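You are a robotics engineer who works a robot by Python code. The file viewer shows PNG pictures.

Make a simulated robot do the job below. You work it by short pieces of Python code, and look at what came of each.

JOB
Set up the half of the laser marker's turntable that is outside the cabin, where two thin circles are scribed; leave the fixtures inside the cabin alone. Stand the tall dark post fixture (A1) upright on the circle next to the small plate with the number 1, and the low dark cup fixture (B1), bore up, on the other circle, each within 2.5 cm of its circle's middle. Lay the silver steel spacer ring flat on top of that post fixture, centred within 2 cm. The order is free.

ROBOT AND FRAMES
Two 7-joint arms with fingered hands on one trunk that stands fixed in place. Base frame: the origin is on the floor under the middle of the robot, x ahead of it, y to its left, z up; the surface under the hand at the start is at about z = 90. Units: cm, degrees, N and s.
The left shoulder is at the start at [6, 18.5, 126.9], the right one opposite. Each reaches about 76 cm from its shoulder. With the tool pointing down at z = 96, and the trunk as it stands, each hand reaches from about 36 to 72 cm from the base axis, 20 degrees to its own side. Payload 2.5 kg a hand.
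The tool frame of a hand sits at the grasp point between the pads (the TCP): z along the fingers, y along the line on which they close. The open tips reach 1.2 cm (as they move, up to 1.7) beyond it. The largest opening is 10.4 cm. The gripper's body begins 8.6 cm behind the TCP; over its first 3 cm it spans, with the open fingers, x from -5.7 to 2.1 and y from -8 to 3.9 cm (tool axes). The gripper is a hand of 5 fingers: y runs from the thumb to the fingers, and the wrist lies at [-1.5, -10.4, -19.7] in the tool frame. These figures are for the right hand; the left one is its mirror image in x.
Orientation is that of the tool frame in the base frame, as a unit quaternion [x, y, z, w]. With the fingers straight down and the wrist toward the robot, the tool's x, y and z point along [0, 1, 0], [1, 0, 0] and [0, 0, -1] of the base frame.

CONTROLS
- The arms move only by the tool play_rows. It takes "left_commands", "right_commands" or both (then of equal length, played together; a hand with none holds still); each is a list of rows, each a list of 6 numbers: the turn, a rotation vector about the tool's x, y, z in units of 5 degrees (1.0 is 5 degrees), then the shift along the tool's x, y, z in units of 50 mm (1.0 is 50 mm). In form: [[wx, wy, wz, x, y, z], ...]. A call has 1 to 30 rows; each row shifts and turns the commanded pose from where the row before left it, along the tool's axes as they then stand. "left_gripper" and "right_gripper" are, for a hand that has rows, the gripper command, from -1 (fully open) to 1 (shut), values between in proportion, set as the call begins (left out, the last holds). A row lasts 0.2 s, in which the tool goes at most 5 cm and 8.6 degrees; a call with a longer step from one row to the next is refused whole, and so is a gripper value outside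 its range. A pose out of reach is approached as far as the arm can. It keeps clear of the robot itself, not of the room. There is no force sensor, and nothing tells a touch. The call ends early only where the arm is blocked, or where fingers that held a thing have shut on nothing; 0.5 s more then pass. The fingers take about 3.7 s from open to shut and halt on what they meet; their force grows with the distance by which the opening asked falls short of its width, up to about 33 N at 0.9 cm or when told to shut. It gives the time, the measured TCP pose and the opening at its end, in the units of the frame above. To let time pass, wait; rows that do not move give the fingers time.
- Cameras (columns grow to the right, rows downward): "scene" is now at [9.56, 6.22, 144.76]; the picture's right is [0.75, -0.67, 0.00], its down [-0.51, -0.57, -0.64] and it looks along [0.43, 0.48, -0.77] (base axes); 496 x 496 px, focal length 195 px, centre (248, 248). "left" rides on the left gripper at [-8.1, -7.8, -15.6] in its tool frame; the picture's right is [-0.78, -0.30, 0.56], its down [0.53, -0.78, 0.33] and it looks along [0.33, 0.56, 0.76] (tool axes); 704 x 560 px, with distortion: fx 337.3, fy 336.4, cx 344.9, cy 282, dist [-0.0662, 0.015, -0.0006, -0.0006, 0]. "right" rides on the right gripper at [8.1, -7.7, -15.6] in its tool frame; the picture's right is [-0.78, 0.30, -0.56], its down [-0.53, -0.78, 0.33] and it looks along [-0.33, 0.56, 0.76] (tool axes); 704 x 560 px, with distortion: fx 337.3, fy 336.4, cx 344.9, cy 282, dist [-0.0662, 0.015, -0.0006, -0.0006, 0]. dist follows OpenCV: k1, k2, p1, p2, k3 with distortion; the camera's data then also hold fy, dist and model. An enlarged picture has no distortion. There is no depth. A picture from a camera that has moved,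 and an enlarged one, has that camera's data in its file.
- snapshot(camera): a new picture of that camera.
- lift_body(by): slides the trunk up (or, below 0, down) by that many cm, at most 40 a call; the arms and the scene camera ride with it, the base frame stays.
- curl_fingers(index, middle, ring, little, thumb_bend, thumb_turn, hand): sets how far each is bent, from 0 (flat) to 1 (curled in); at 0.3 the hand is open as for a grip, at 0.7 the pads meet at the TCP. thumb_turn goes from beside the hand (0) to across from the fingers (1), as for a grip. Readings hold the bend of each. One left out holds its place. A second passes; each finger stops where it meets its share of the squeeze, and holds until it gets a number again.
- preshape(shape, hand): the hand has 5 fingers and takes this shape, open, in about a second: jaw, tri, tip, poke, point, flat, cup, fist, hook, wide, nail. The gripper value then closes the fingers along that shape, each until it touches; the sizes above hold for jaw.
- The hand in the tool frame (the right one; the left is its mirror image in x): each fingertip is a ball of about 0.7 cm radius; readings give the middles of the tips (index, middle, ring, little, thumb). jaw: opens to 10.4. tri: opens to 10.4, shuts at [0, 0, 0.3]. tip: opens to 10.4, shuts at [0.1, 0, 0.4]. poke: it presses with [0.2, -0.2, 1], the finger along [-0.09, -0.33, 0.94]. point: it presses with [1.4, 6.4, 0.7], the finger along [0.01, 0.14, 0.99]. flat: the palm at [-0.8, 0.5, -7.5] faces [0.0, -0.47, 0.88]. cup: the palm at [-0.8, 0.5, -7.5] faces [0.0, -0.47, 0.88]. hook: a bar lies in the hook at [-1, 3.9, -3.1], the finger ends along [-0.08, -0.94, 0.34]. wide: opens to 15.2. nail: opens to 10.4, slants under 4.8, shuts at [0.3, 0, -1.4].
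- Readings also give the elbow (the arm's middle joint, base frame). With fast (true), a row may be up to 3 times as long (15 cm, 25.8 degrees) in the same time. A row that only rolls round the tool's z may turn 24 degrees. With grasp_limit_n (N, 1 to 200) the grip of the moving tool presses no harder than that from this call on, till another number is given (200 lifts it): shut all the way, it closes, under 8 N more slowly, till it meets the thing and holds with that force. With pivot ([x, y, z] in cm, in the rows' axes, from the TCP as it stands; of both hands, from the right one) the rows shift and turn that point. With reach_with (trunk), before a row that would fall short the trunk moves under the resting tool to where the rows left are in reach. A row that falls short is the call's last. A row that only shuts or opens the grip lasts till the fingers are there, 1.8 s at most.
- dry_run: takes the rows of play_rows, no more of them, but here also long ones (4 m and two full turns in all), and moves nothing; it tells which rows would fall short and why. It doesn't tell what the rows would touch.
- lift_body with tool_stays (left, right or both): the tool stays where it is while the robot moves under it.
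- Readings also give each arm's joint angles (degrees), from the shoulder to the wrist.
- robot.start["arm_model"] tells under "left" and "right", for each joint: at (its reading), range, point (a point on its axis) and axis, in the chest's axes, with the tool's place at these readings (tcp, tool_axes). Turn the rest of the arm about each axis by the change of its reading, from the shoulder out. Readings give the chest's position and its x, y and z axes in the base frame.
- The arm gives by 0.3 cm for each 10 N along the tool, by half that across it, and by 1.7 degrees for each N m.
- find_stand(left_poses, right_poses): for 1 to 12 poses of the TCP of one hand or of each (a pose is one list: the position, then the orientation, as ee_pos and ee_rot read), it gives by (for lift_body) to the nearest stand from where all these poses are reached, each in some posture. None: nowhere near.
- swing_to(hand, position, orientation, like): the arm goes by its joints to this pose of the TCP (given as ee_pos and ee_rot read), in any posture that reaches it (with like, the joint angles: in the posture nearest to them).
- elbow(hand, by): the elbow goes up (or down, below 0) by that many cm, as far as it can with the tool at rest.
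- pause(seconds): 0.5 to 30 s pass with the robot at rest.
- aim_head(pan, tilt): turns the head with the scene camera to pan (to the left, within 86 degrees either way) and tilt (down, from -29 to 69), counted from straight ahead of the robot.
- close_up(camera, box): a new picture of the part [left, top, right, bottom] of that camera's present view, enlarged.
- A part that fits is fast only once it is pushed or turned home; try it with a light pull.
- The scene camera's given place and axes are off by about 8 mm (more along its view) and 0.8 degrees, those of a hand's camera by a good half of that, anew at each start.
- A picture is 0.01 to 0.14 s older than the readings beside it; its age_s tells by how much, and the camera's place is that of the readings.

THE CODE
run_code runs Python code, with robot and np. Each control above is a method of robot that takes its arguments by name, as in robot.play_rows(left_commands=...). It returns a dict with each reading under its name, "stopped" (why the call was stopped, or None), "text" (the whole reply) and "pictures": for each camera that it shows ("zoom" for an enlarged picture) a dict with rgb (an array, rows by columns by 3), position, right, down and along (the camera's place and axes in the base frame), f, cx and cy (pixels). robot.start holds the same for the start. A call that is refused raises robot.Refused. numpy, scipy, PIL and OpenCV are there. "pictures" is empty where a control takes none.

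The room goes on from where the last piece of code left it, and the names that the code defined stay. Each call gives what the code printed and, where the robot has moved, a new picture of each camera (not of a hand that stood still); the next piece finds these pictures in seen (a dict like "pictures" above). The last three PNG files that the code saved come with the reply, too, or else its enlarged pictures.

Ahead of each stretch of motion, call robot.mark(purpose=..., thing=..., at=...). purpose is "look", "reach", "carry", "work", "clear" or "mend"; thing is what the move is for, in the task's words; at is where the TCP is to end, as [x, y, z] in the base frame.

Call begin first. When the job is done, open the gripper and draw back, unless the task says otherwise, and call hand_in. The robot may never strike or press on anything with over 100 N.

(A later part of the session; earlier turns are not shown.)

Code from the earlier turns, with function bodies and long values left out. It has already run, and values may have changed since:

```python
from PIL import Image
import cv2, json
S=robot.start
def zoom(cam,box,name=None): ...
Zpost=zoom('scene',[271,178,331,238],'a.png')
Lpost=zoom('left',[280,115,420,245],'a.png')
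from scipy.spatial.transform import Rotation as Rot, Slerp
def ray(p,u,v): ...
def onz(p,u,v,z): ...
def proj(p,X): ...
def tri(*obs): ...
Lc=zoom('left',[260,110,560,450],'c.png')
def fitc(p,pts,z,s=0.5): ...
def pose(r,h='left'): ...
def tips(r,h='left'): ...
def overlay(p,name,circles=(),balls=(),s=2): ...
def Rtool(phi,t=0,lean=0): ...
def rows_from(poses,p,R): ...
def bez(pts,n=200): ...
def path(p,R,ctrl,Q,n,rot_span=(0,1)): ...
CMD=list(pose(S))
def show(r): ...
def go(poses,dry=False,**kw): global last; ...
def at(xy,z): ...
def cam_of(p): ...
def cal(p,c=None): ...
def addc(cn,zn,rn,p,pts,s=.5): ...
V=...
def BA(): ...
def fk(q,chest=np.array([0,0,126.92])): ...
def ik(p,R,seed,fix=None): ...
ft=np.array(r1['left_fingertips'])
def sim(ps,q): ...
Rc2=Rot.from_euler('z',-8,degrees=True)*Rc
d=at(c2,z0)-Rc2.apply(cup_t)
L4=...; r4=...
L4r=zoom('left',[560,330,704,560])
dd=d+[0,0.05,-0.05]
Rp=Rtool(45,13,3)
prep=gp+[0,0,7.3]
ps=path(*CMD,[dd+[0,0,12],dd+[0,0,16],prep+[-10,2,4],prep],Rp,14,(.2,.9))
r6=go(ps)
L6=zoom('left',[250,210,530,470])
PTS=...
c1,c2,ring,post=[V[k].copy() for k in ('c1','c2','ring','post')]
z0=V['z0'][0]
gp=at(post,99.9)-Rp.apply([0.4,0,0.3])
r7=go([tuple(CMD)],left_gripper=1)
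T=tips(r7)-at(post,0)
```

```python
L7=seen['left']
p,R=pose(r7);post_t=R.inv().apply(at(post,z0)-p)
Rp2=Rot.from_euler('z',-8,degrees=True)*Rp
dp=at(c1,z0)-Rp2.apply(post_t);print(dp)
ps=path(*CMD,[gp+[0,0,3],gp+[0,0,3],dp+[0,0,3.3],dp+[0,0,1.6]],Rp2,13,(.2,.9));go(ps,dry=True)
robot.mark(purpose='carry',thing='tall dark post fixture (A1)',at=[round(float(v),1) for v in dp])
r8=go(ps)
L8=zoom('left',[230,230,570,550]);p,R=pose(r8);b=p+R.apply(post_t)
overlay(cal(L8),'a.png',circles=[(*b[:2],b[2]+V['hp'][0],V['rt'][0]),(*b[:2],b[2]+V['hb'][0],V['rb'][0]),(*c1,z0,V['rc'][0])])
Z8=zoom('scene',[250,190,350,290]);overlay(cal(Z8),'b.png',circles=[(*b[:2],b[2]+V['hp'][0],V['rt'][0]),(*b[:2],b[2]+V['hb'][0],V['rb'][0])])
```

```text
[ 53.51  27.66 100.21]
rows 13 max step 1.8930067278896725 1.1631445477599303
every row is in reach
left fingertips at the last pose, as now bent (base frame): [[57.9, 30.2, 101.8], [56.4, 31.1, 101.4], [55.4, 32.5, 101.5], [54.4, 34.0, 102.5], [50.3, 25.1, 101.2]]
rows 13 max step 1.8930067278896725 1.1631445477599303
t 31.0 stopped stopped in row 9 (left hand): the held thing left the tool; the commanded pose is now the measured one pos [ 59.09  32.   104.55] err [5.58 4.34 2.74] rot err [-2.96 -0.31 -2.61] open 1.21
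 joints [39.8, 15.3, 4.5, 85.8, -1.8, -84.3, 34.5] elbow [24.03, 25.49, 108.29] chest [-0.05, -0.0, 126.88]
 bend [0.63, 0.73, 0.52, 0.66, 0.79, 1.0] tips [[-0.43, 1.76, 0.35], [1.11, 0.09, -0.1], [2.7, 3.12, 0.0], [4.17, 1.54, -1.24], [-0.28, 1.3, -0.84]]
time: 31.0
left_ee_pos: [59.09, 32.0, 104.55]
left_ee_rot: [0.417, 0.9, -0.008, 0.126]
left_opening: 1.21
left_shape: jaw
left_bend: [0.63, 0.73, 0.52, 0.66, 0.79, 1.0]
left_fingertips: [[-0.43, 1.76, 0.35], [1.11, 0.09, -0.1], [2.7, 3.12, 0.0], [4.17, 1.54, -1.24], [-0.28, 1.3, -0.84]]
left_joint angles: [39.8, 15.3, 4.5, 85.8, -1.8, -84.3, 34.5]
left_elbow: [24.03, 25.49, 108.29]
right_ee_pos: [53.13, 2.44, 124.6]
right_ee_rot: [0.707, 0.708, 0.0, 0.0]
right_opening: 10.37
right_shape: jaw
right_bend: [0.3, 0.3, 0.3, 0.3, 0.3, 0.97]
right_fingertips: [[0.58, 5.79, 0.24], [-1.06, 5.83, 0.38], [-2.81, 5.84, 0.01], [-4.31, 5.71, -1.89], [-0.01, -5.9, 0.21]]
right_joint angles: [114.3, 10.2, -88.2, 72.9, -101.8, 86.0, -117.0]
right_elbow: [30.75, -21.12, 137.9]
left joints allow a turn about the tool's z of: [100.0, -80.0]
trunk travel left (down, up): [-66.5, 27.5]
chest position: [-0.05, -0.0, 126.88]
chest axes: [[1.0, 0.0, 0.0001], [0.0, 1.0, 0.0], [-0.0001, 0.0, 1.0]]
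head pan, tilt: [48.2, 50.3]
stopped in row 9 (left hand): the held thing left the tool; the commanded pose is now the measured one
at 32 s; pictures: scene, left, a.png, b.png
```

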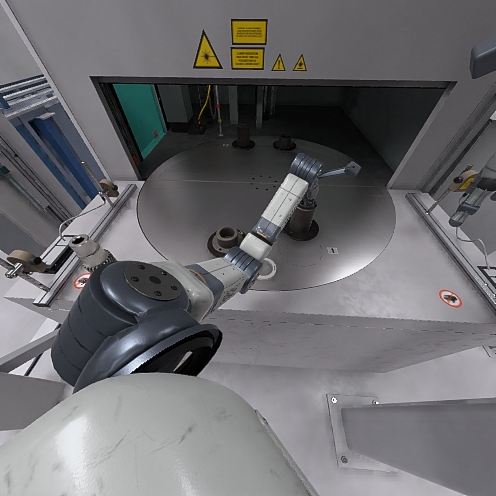

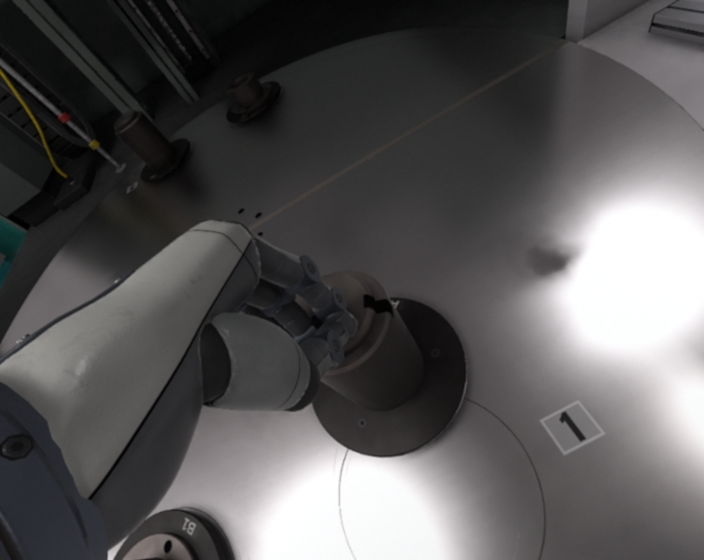

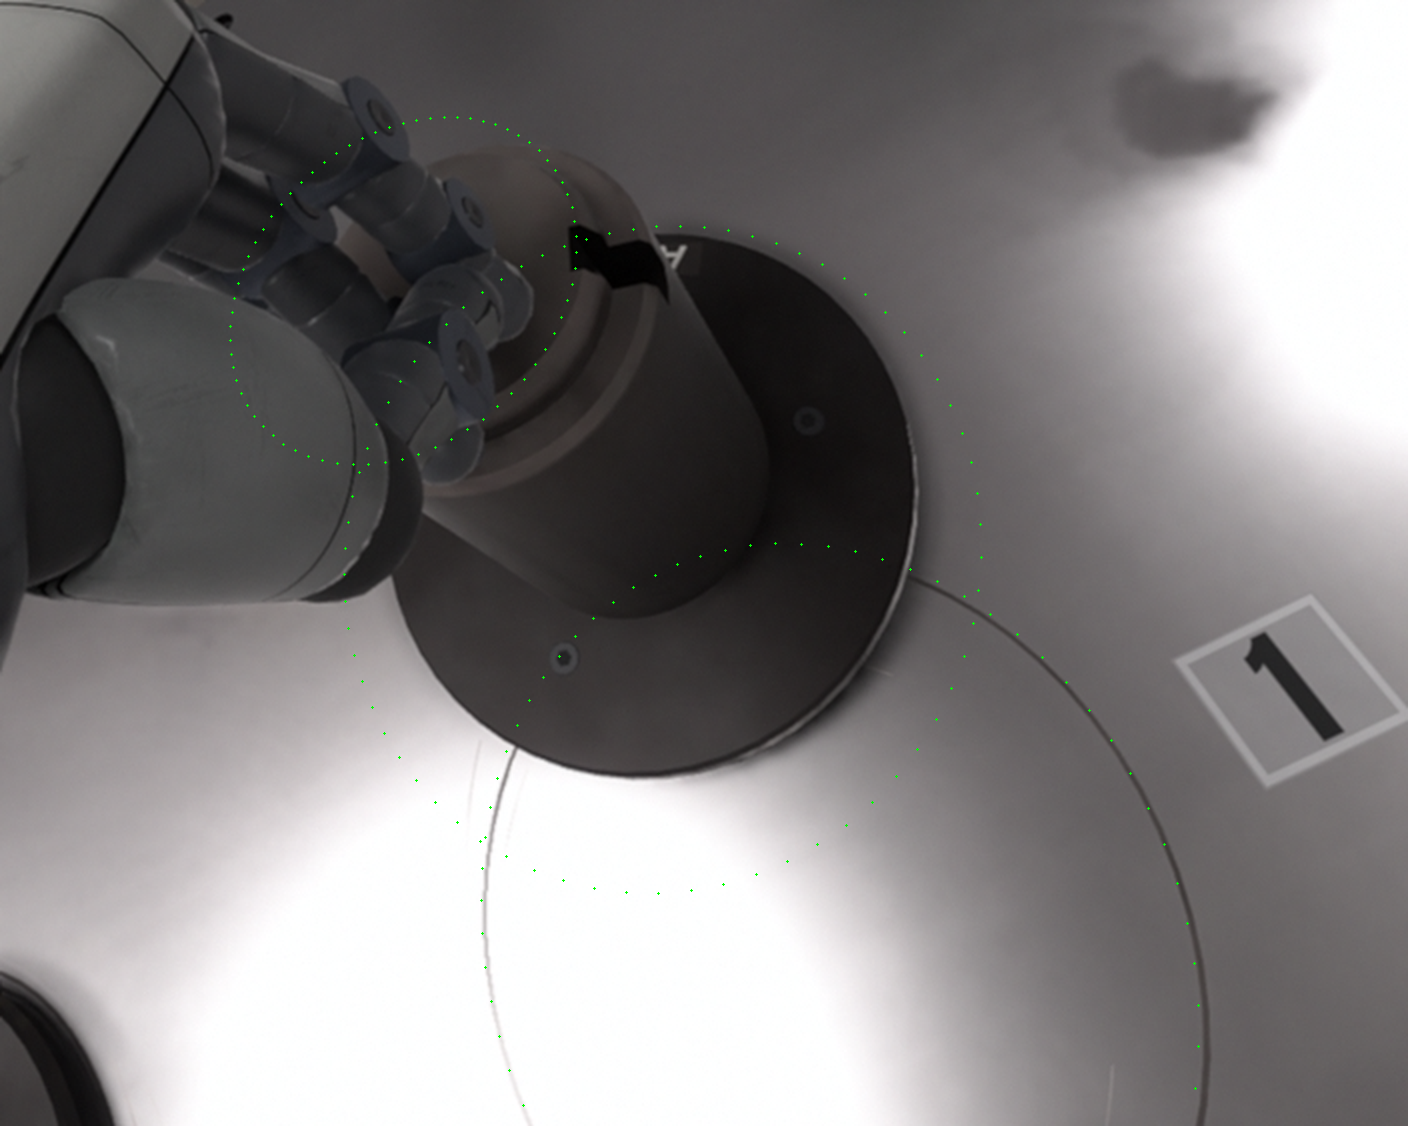

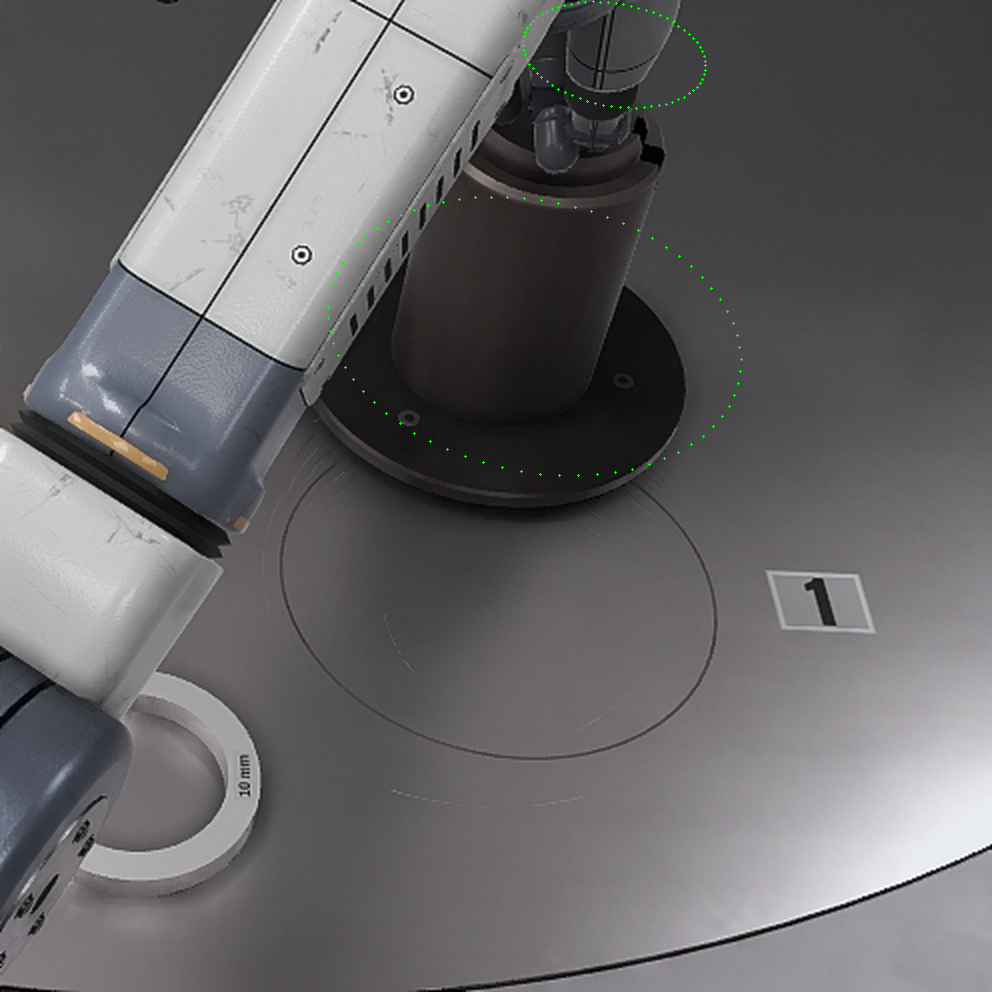

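```python
CMD[:]=pose(r8)
zb=z0+V['hb'][0]
print('L',fitc(cal(L8),[(690,236),(800,280),(880,368),(913,490),(880,630),(780,738),(640,773),(510,742),(420,645)],zb))
print('S',fitc(cal(Z8),[(322,410),(390,463),(530,494),(630,472),(684,390),(660,320)],zb))
def intool(pic,r,u,v,x):
    p,R=pose(r);o,d=ray(cal(pic),u,v);o=R.inv().apply(o-p);d=R.inv().apply(d);return o+d*(x-o[0])/d[0]
for nm,pic,r,pts in (('open',Lc,S,[(204,244),(171.5,232),(284,546.5)]),('post',L7,r7,[(322,266),(303,256),(366,428)]),('cup',L4,r4,[(222.5,60),(178.5,28.5),(284,330)])):
    print(nm,'idx tip',r['left_fingertips'][0],'DIP',intool(pic,r,*pts[0],-1.3),'PIP',intool(pic,r,*pts[1],-1.45),'| th tip',r['left_fingertips'][4],'IP',intool(pic,r,*pts[2],-0.9))
Z8b=zoom('scene',[200,215,260,275]);overlay(cal(Z8b),'a.png',circles=[(*c2,zb,V['rb'][0])])
R8=zoom('right',[0,60,220,330],'b.png')
Image.fromarray(cv2.convertScaleAbs(L7['rgb'][220:480,200:480],alpha=2.2)).resize((1120,1040),Image.LANCZOS).save('c.png')
```

```text
L [61.22 34.61  7.35  0.06]
S [61.48 34.98  7.51  0.05]
open idx tip [-0.61, 5.83, 0.31] DIP [-1.3   5.57 -1.17] PIP [-1.45  4.75 -3.51] | th tip [-0.04, -5.9, 0.24] IP [-0.9  -5.29 -1.8 ]
post idx tip [-0.58, 5.02, 0.57] DIP [-1.3   4.75 -1.47] PIP [-1.45  4.35 -3.49] | th tip [0.0, -4.16, 0.36] IP [-0.9  -4.55 -1.75]
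cup idx tip [-0.68, 4.1, 0.46] DIP [-1.3   4.94 -1.08] PIP [-1.45  4.87 -3.69] | th tip [0.07, -3.97, 0.28] IP [-0.9  -4.52 -2.14]
at 32 s; pictures: a.png, b.png, c.png
```

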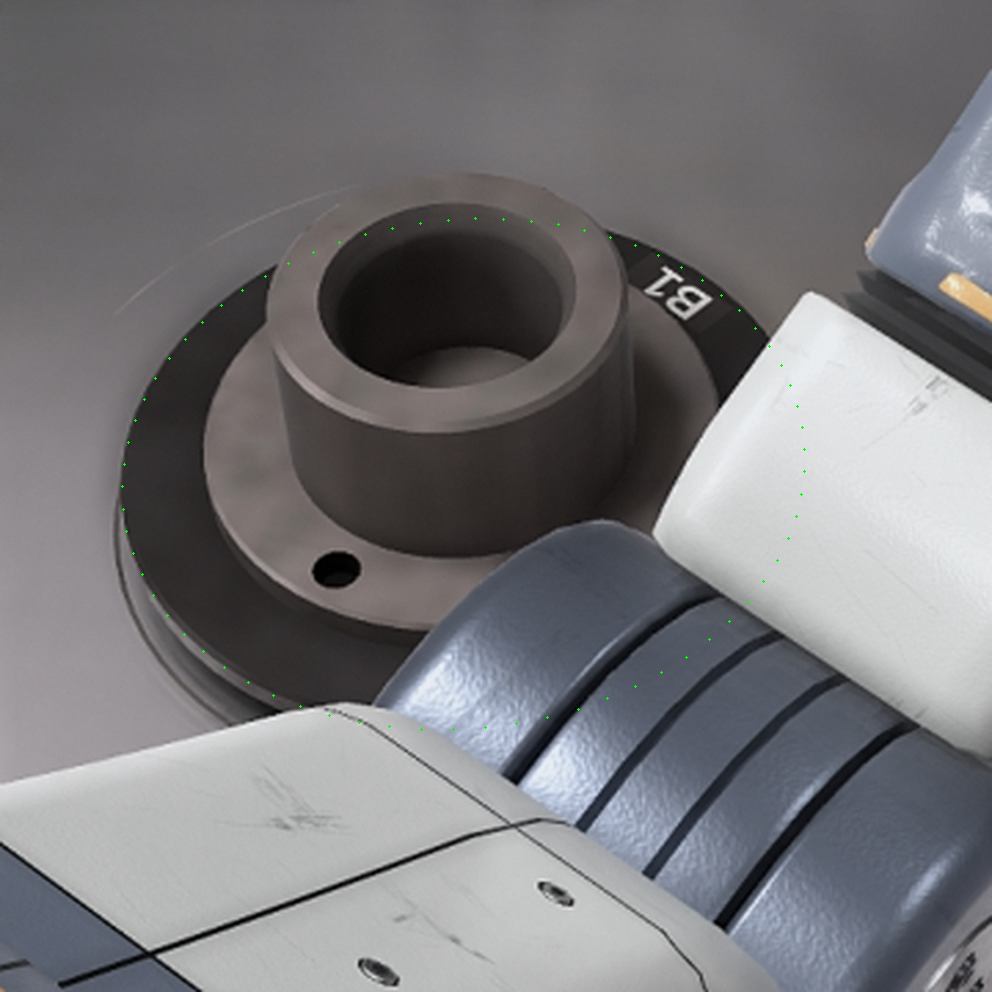

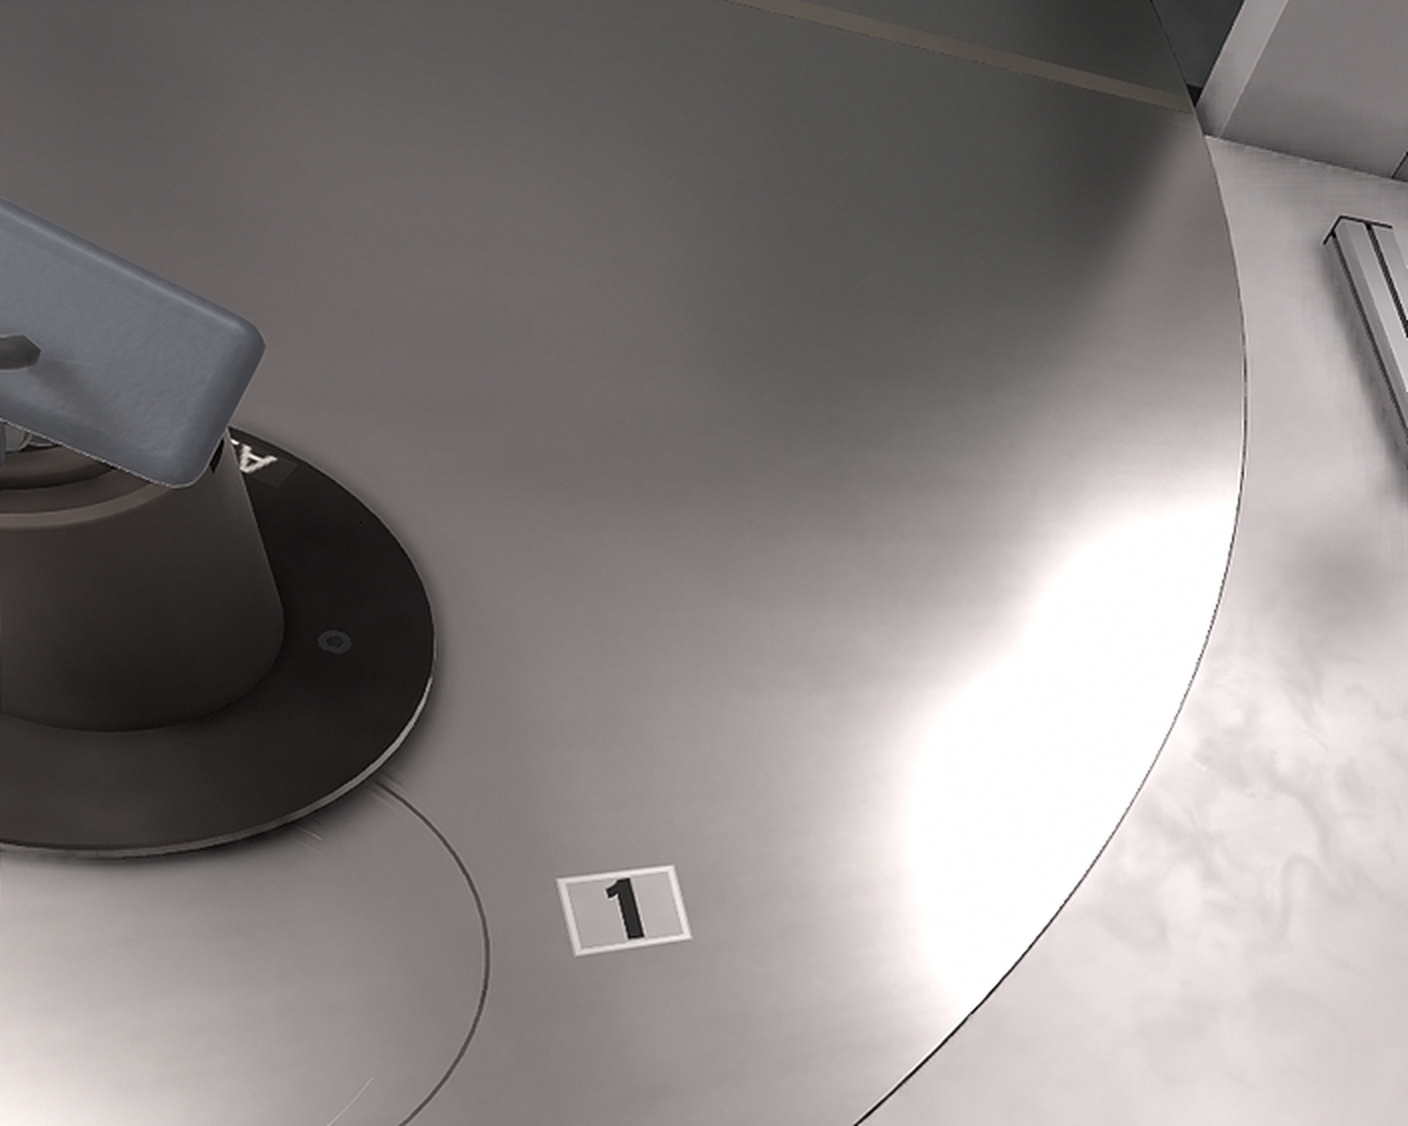

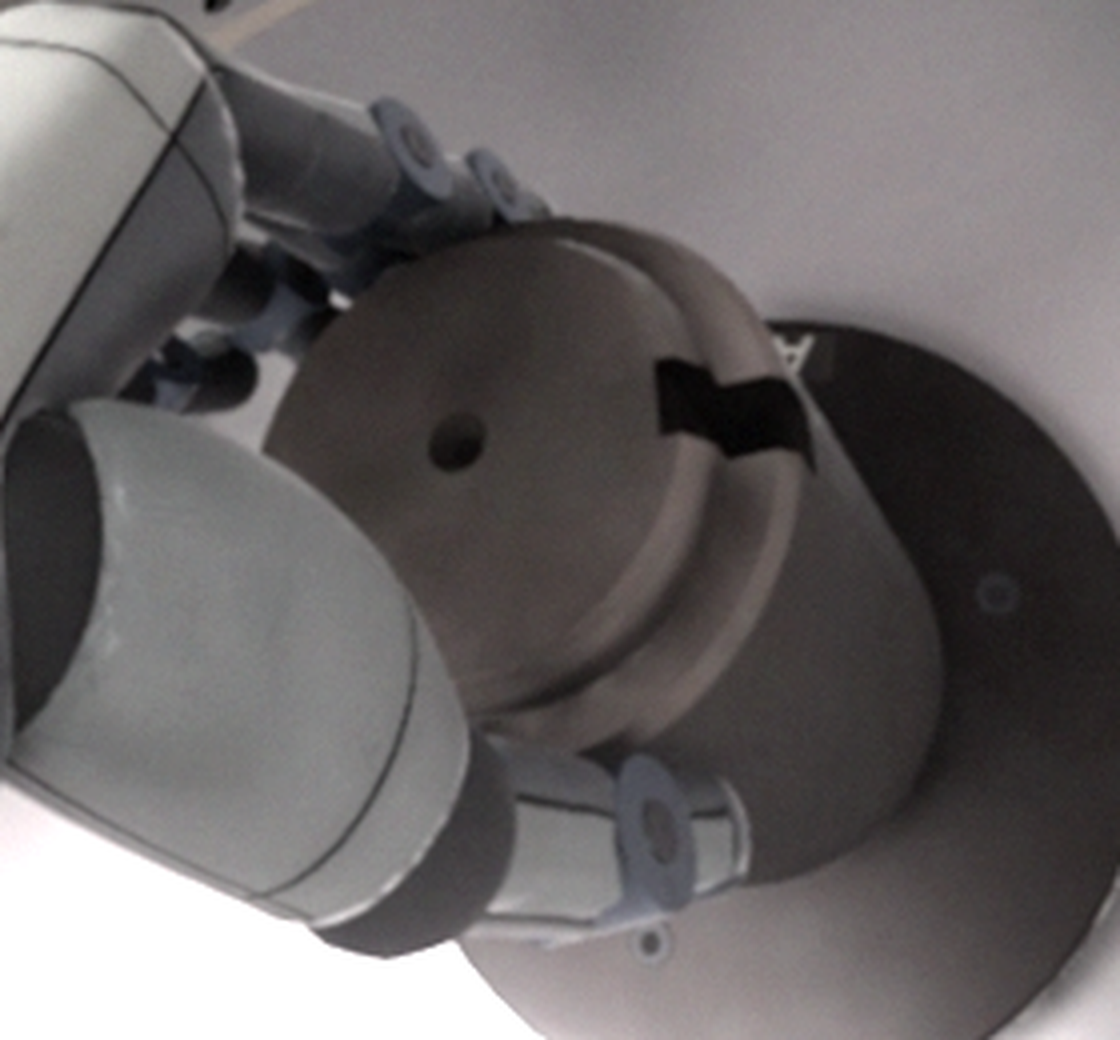

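```python
print('R',fitc(cal(R8),[(240,432),(340,485),(410,565),(431,650),(390,755),(280,822),(130,848),(10,841)],zb))
post2=np.array([61.25,34.66])
Rq=Rtool(36,1,-4)
gq=at(post2,100.1)-Rq.apply([0.5,0,0.35]);print(gq)
robot.mark(purpose='mend',thing='tall dark post fixture (A1)',at=[round(float(v),1) for v in gq])
preq=gq+[0,0,5.7]
r9=go(path(*CMD,[CMD[0]+[0,0,2.5],preq+[0,0,0.5],preq],Rq,9,(.25,1)),left_gripper=-1)
L9=zoom('left',[250,210,530,490])
overlay(cal(L9),'a.png',circles=[(*post2,z0+V['hp'][0],V['rt'][0]),(*post2,zb,V['rb'][0])],balls=tips(r9))
```

```text
R [61.63 34.72  7.37  0.08]
[ 61.56  34.27 100.46]
rows 9 max step 0.6754876605605266 3.187619631849772
t 34.5 stopped None pos [ 61.43  34.33 105.89] err [-0.13  0.06 -0.27] rot err [ 0.4   0.03 -0.24] open 9.43
 joints [60.9, 17.2, -2.1, 55.9, -2.2, -87.4, 24.7] elbow [29.53, 26.2, 116.26] chest [-0.04, -0.0, 126.89]
 bend [0.31, 0.3, 0.3, 0.3, 0.35, 0.97] tips [[-0.57, 5.88, 0.19], [1.09, 5.85, 0.42], [2.77, 6.02, 0.03], [4.25, 5.7, -1.91], [0.07, -5.85, 0.11]]
at 35 s; pictures: scene, left, a.png
```

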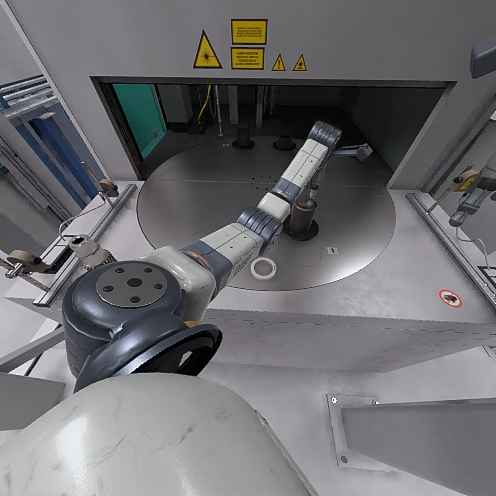

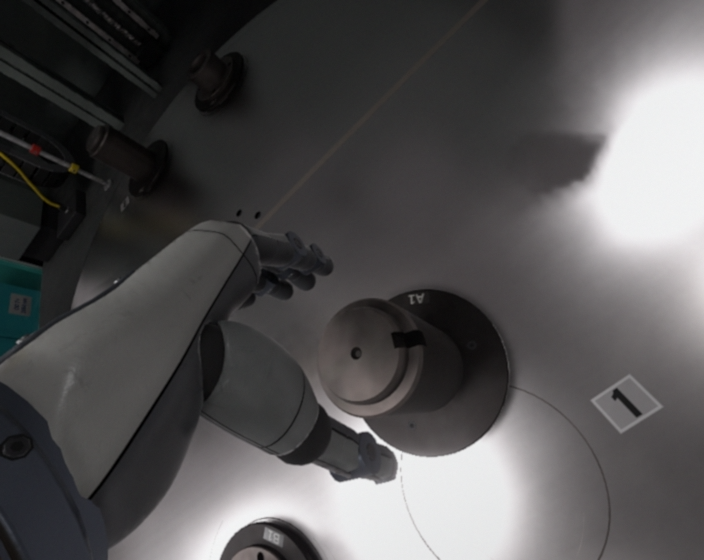

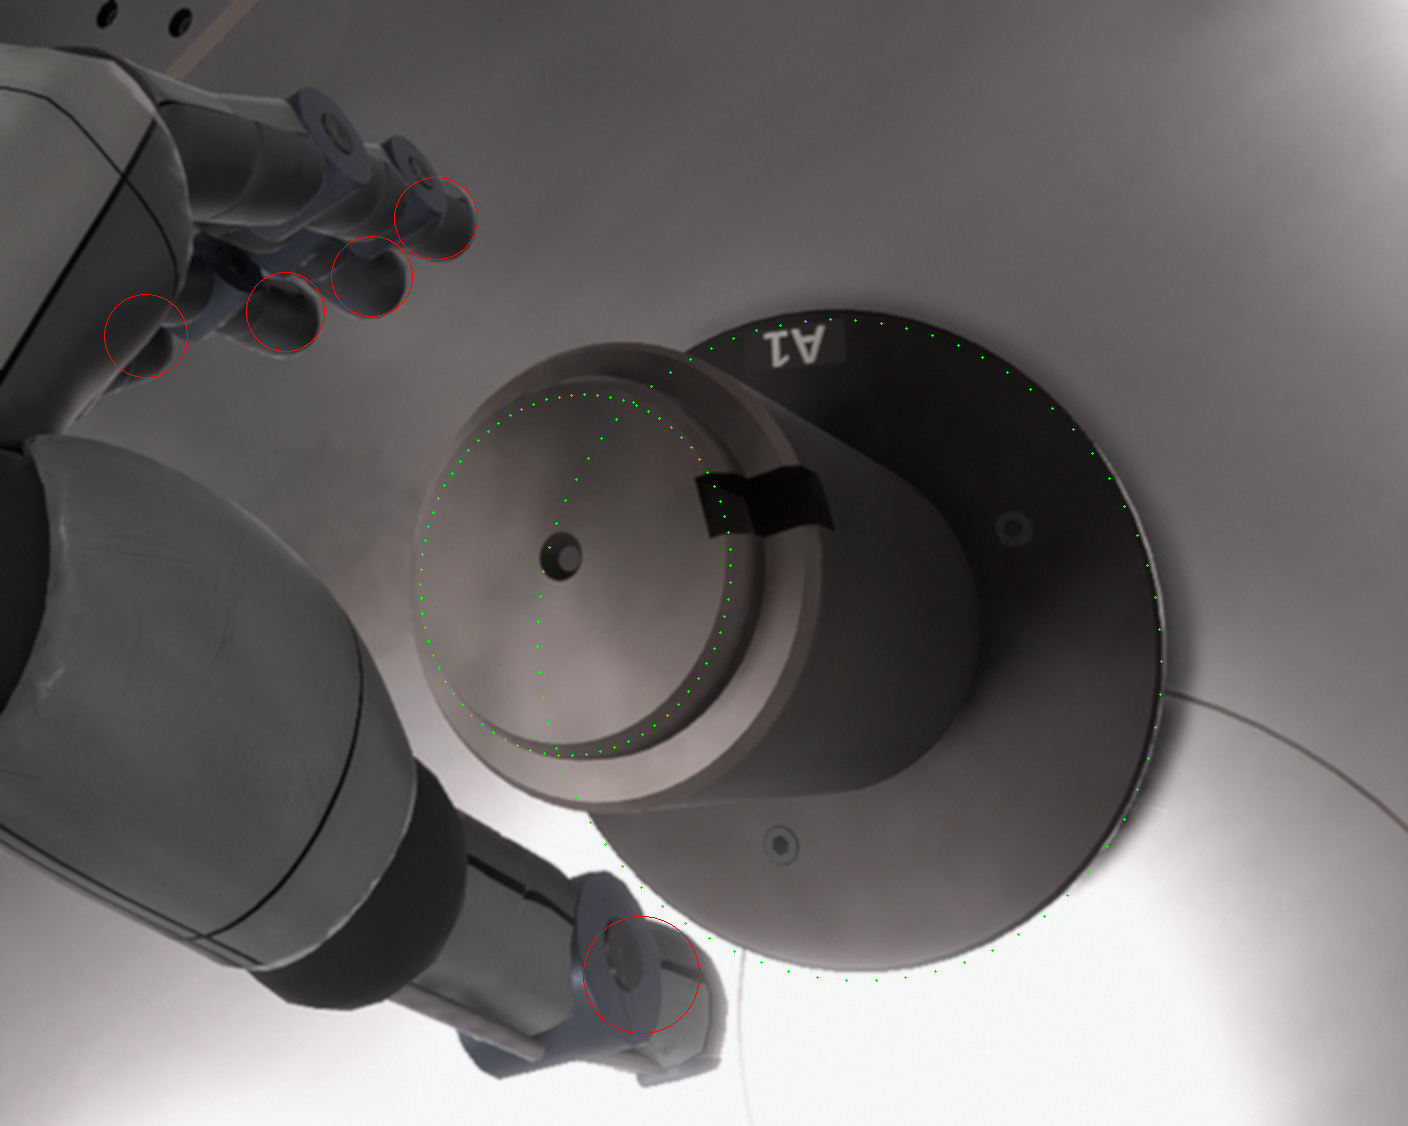

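```python
zt=z0+V['hp'][0]
a=onz(cal(L9),560.5/2,556/2,zt);b=fitc(cal(L9),[(700,345),(835,311),(980,347),(1090,445),(1158,640),(1110,835),(1000,933),(860,968),(700,925),(600,825)],zb);print(a,b)
post2=(a[:2]+b[:2])/2
off=pose(r9)[0]-CMD[0]
gq=at(post2,100.1)-Rq.apply([0.5,0,0.35])-off*0.6;print(gq)
go(path(*CMD,[gq+[0,0,3],gq],Rq,5))
r10=go([tuple(CMD)],left_gripper=1)
T=tips(r10)-at(post2,0);print(T,np.linalg.norm(T[:,:2],axis=1))
L10=zoom('left',[230,210,530,510],'a.png');Z10=zoom('scene',[265,185,335,255],'b.png')
```

```text
[ 61.42  34.79 103.37] [61.47 34.71  7.4   0.03]
[ 61.83  34.33 100.62]
rows 5 max step 1.4560048959377356 1.7908298352856323e-15
t 38.5 stopped None pos [ 61.7   34.27 100.31] err [-0.13 -0.06 -0.31] rot err [ 0.4   0.03 -0.24] open 9.43
 joints [55.9, 16.5, -1.8, 52.5, -2.5, -79.4, 26.5] elbow [28.44, 26.27, 114.29] chest [-0.04, -0.0, 126.89]
 bend [0.31, 0.3, 0.3, 0.3, 0.35, 0.97] tips [[-0.57, 5.88, 0.19], [1.09, 5.85, 0.42], [2.77, 6.02, 0.03], [4.25, 5.7, -1.91], [0.07, -5.85, 0.11]]
rows 1 max step 0.0 0.0
t 40.5 stopped None pos [ 61.67  34.12 100.46] err [-0.16 -0.21 -0.16] rot err [ 0.35 -0.06 -0.14] open 6.44
 joints [55.8, 16.5, -1.8, 52.8, -2.5, -79.4, 26.5] elbow [28.44, 26.27, 114.29] chest [-0.04, -0.01, 126.89]
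 bend [0.42, 0.4, 0.44, 0.47, 0.49, 0.99] tips [[-0.68, 4.47, 0.43], [1.07, 4.61, 0.35], [2.78, 4.13, -0.02], [4.17, 3.99, -1.15], [-0.02, -4.01, 0.3]]
[[  4.21   1.42  99.7 ]
 [  3.29   2.92  99.74]
 [  1.92   4.04 100.12]
 [  1.04   5.15 101.23]
 [ -3.01  -3.02 100.47]] [4.44 4.4  4.47 5.25 4.26]
at 40 s; pictures: scene, left, a.png, b.png
```

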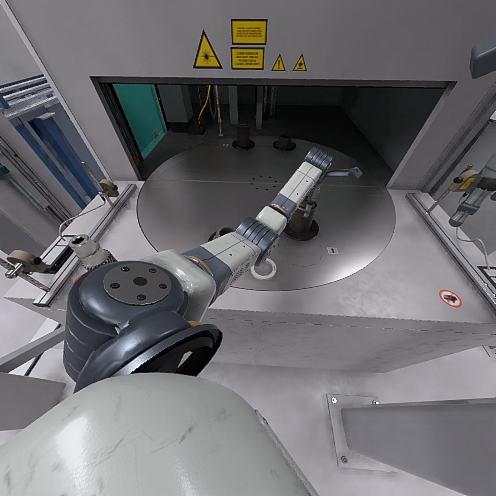

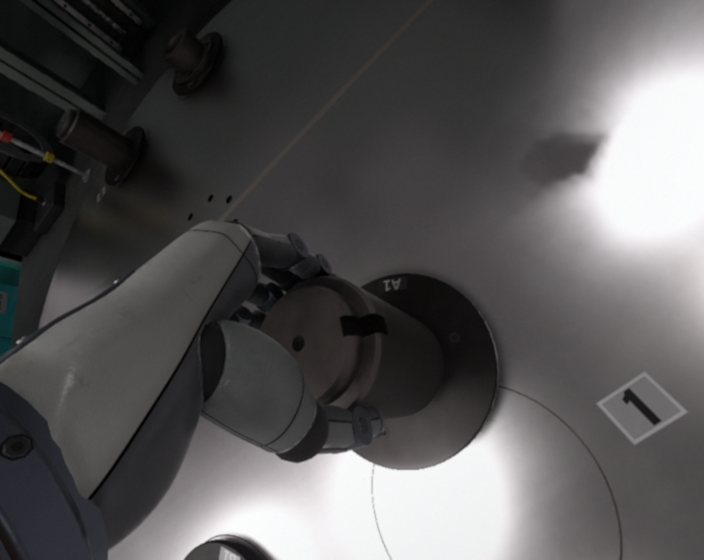

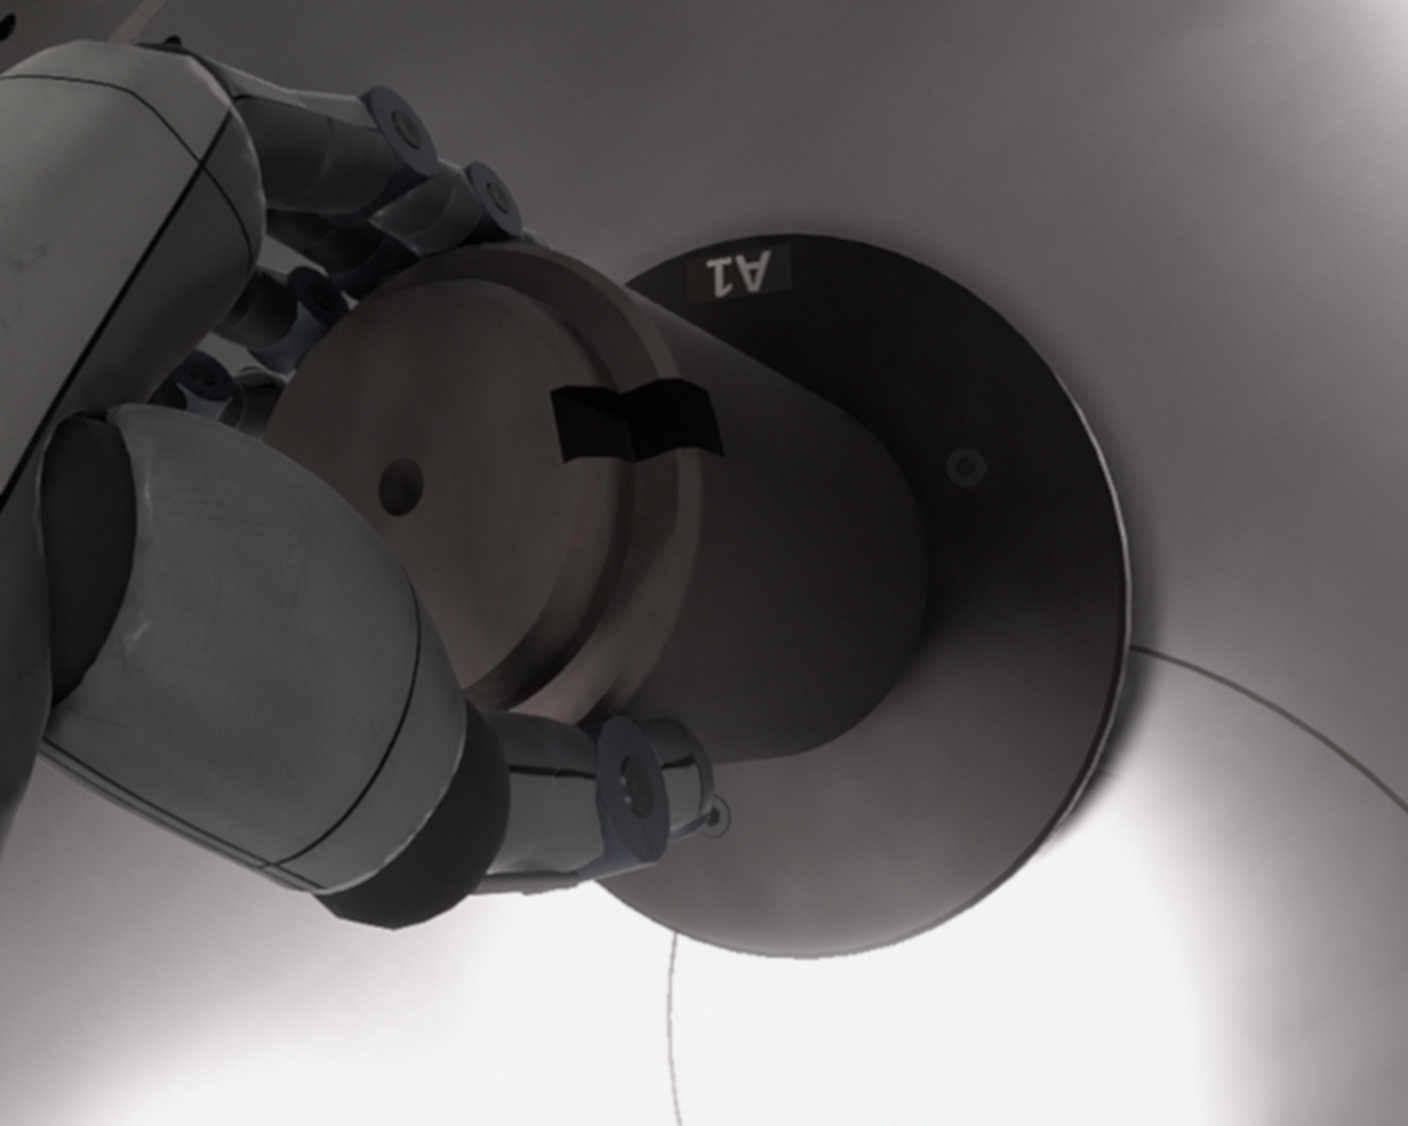

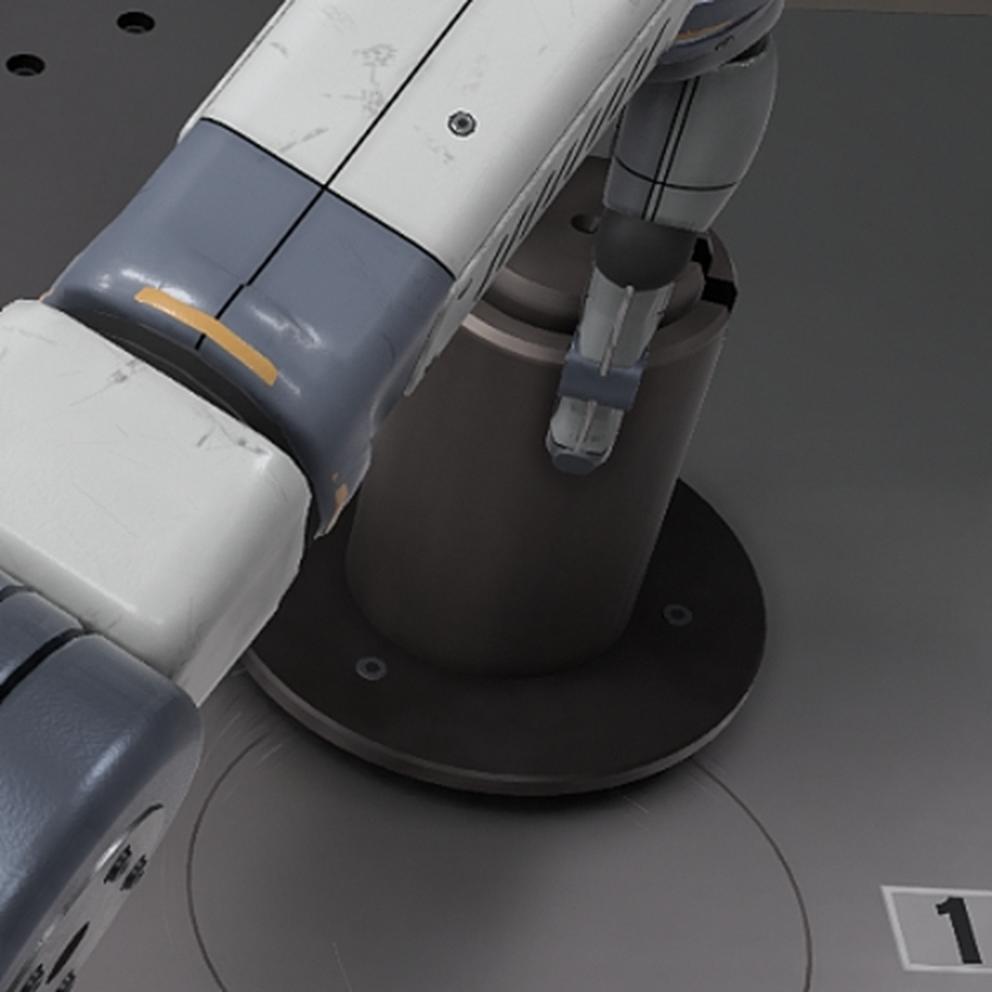

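```python
p,R=pose(r10);post_t=R.inv().apply(at(post2,z0)-p)
dq=gq+np.r_[c1-post2,0]
robot.mark(purpose='carry',thing='tall dark post fixture (A1)',at=[round(float(v),1) for v in dq])
def shift(A,B,u,v,w=22,m=40):
    ga,gb=[cv2.cvtColor(x['rgb'],cv2.COLOR_RGB2GRAY) for x in (A,B)]
    r=cv2.matchTemplate(gb[v-w-m:v+w+m,u-w-m:u+w+m],ga[v-w:v+w,u-w:u+w],cv2.TM_CCOEFF_NORMED);_,s,_,l=cv2.minMaxLoc(r);return np.array(l)-m,round(s,2)
r11=go(path(*CMD,[gq+[0,0,1.2]],Rq,3))
L11=zoom('left',[230,210,530,510]);s1=shift(L10,L11,290,212);s2=shift(L10,L11,369,137);print(s1,s2)
if not r11['stopped'] and np.abs(s1[0]).max()<6 and np.abs(s2[0]).max()<8:
    r12=go(path(*CMD,[(gq+dq)/2+[0,0,1.4],dq+[0,0,1.0]],Rq,9))
    L12=zoom('left',[230,210,530,510]);print(shift(L10,L12,290,212),shift(L10,L12,369,137))
    p,R=pose(r12);b=p+R.apply(post_t);print(b)
    overlay(cal(L12),'a.png',circles=[(*b[:2],b[2]+V['hp'][0],V['rt'][0]),(*b[:2],b[2]+V['hb'][0],V['rb'][0]),(*c1,z0,V['rc'][0])])
```

```text
rows 3 max step 0.5155555555555653 0.0
t 41.6 stopped None pos [ 61.73  34.36 100.57] err [-0.1   0.03 -1.25] rot err [ 0.66  0.03 -0.24] open 6.05
 joints [56.5, 16.6, -1.8, 52.6, -2.4, -80.2, 26.2] elbow [28.76, 26.12, 114.24] chest [0.19, 0.1, 126.88]
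 bend [0.42, 0.4, 0.45, 0.47, 0.52, 0.99] tips [[-0.68, 4.47, 0.43], [1.07, 4.61, 0.35], [2.83, 4.0, 0.05], [4.17, 3.99, -1.15], [-0.14, -3.96, 0.34]]
(array([2, 0]), 0.99) (array([4, 0]), 0.97)
rows 9 max step 1.5228907070519082 0.0
t 44.5 stopped None pos [ 53.85  27.51 101.32] err [-0.13 -0.05 -0.3 ] rot err [ 0.71 -0.12 -0.24] open 5.96
 joints [38.2, 12.8, -2.4, 90.4, -4.9, -100.7, 31.3] elbow [24.08, 24.36, 107.38] chest [0.17, 0.08, 126.9]
 bend [0.42, 0.4, 0.45, 0.47, 0.53, 0.99] tips [[-0.82, 4.4, 0.38], [1.07, 4.61, 0.35], [2.83, 4.0, 0.05], [4.17, 3.99, -1.15], [-0.14, -3.96, 0.34]]
(array([-2, -1]), 0.99) (array([13,  3]), 0.98)
[53.58 28.1  91.11]
at 45 s; pictures: scene, left, a.png
```

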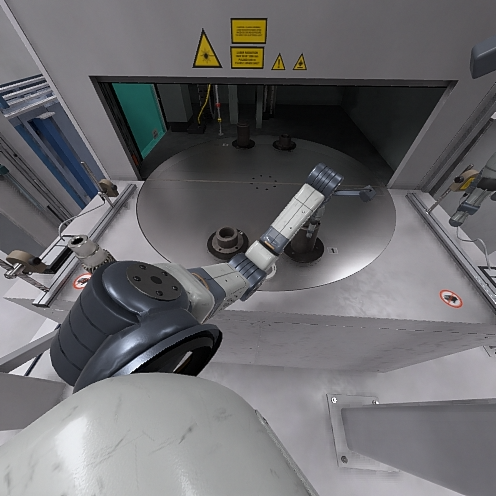

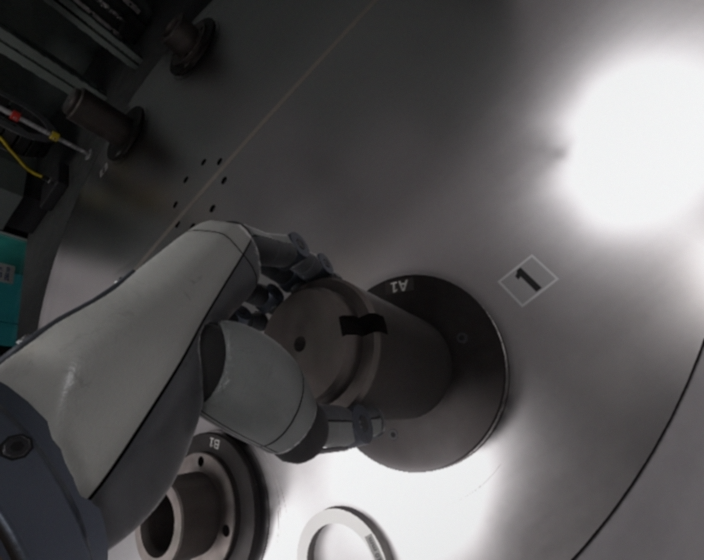

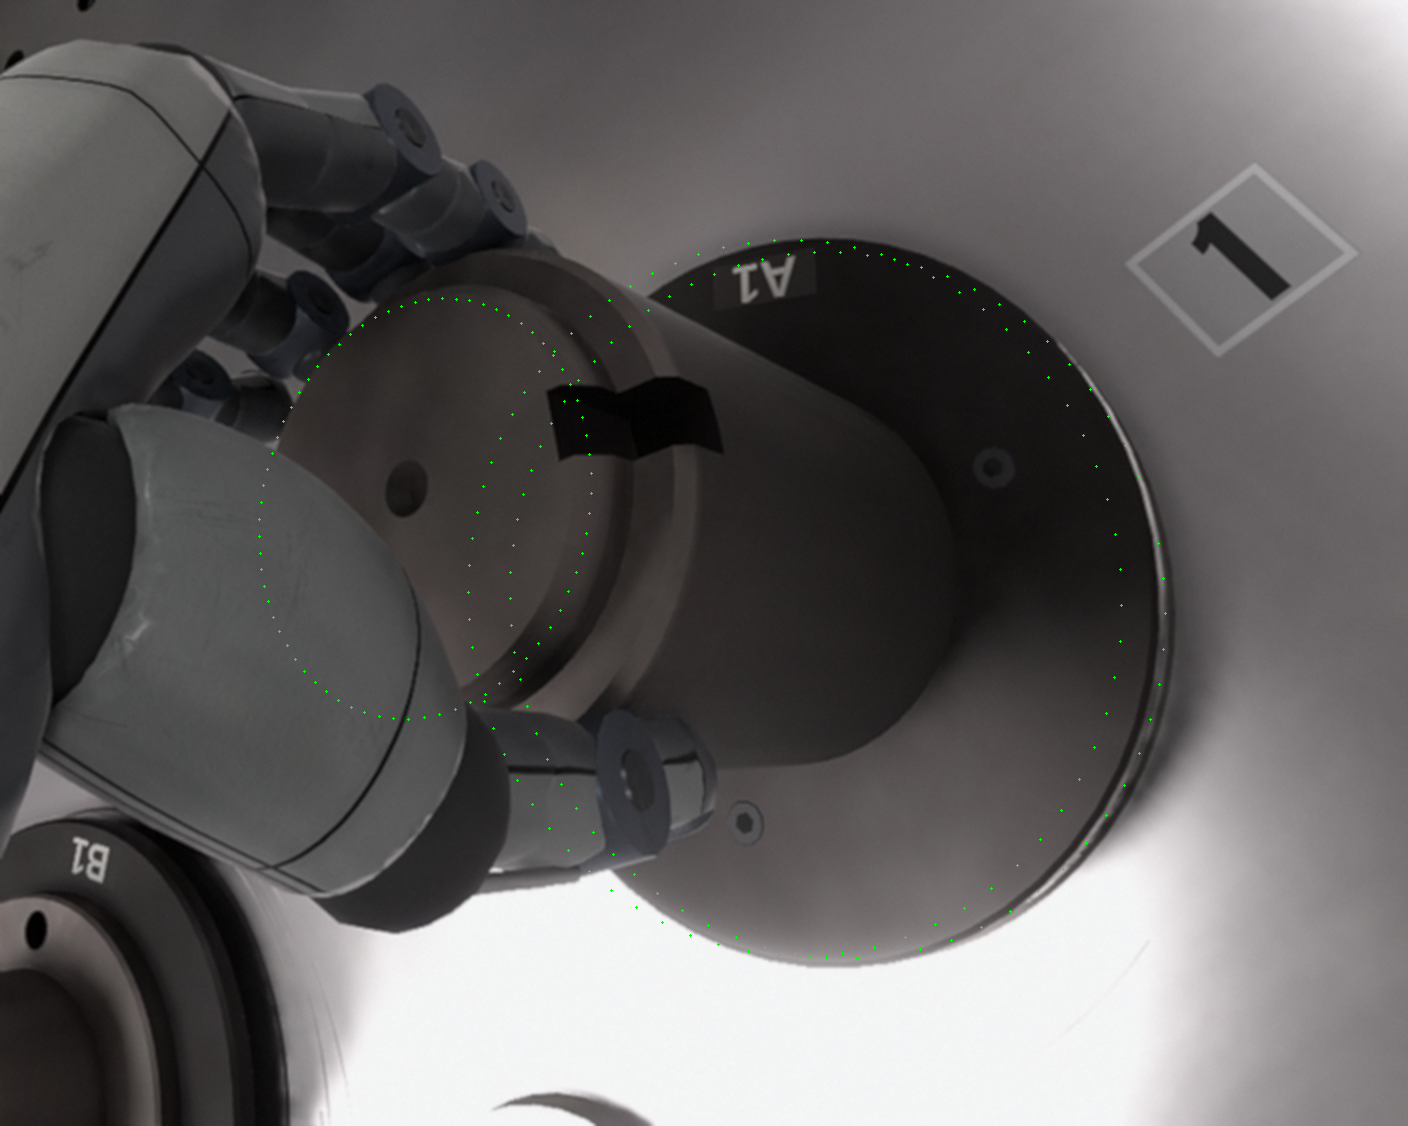

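```python
dq2=dq+Rq.apply([0.2,0,0])+[0,0,-0.05]
r13=go(path(*CMD,[dq2],Rq,3))
L13=zoom('left',[230,210,530,510]);print(shift(L10,L13,290,212),shift(L10,L13,369,137))
p,R=pose(r13);b=p+R.apply(post_t);print(b)
if b[2]<z0+0.45:
    robot.mark(purpose='clear',thing='tall dark post fixture (A1)',at=[round(float(v),1) for v in dq2])
    r14=go([tuple(CMD)],left_gripper=-1)
L14=zoom('left',[230,210,550,530],'a.png');Z14=zoom('scene',[265,205,345,285],'b.png')
for h in (0.3,0.4): print('spigot rim',fitc(cal(L9),[(680,400),(730,455),(752,560),(735,660),(680,725),(590,757)],zt-h))
for h in (0.9,1.0,1.1): print('spigot foot',fitc(cal(L9),[(700,410),(745,470),(765,570),(745,665),(690,728),(600,760)],zt-h))
```

```text
rows 3 max step 0.46069239689251357 0.0
t 45.4 stopped None pos [ 54.03  27.65 100.71] err [ 0.16 -0.07  0.14] rot err [ 0.14 -0.22 -0.23] open 5.94
 joints [37.1, 12.9, -2.3, 90.4, -5.0, -99.2, 31.5] elbow [23.49, 24.13, 107.11] chest [0.09, 0.06, 126.93]
 bend [0.42, 0.4, 0.45, 0.47, 0.53, 0.99] tips [[-0.84, 4.26, 0.39], [1.07, 4.61, 0.35], [2.83, 4.0, 0.05], [4.17, 3.99, -1.15], [-0.14, -3.96, 0.34]]
(array([ 2, -1]), 0.99) (array([8, 6]), 0.98)
[53.85 28.28 90.5 ]
rows 1 max step 0.0 0.0
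t 47.9 stopped None pos [ 53.82  27.66 100.39] err [-0.05 -0.06 -0.18] rot err [ 0.35 -0.06 -0.14] open 9.43
 joints [36.8, 12.8, -2.2, 89.8, -4.9, -98.5, 31.6] elbow [23.14, 24.2, 107.18] chest [-0.0, 0.07, 127.0]
 bend [0.31, 0.3, 0.3, 0.3, 0.35, 0.97] tips [[-0.59, 5.82, 0.35], [1.02, 5.91, 0.41], [2.71, 6.05, 0.07], [4.29, 5.71, -1.86], [0.02, -6.06, 0.12]]
spigot rim [61.44 34.62  3.06  0.04]
spigot rim [61.44 34.68  3.08  0.04]
spigot foot [61.43 34.74  3.13  0.03]
spigot foot [61.44 34.79  3.14  0.03]
spigot foot [61.44 34.85  3.16  0.03]
at 49 s; pictures: scene, left, a.png, b.png
```

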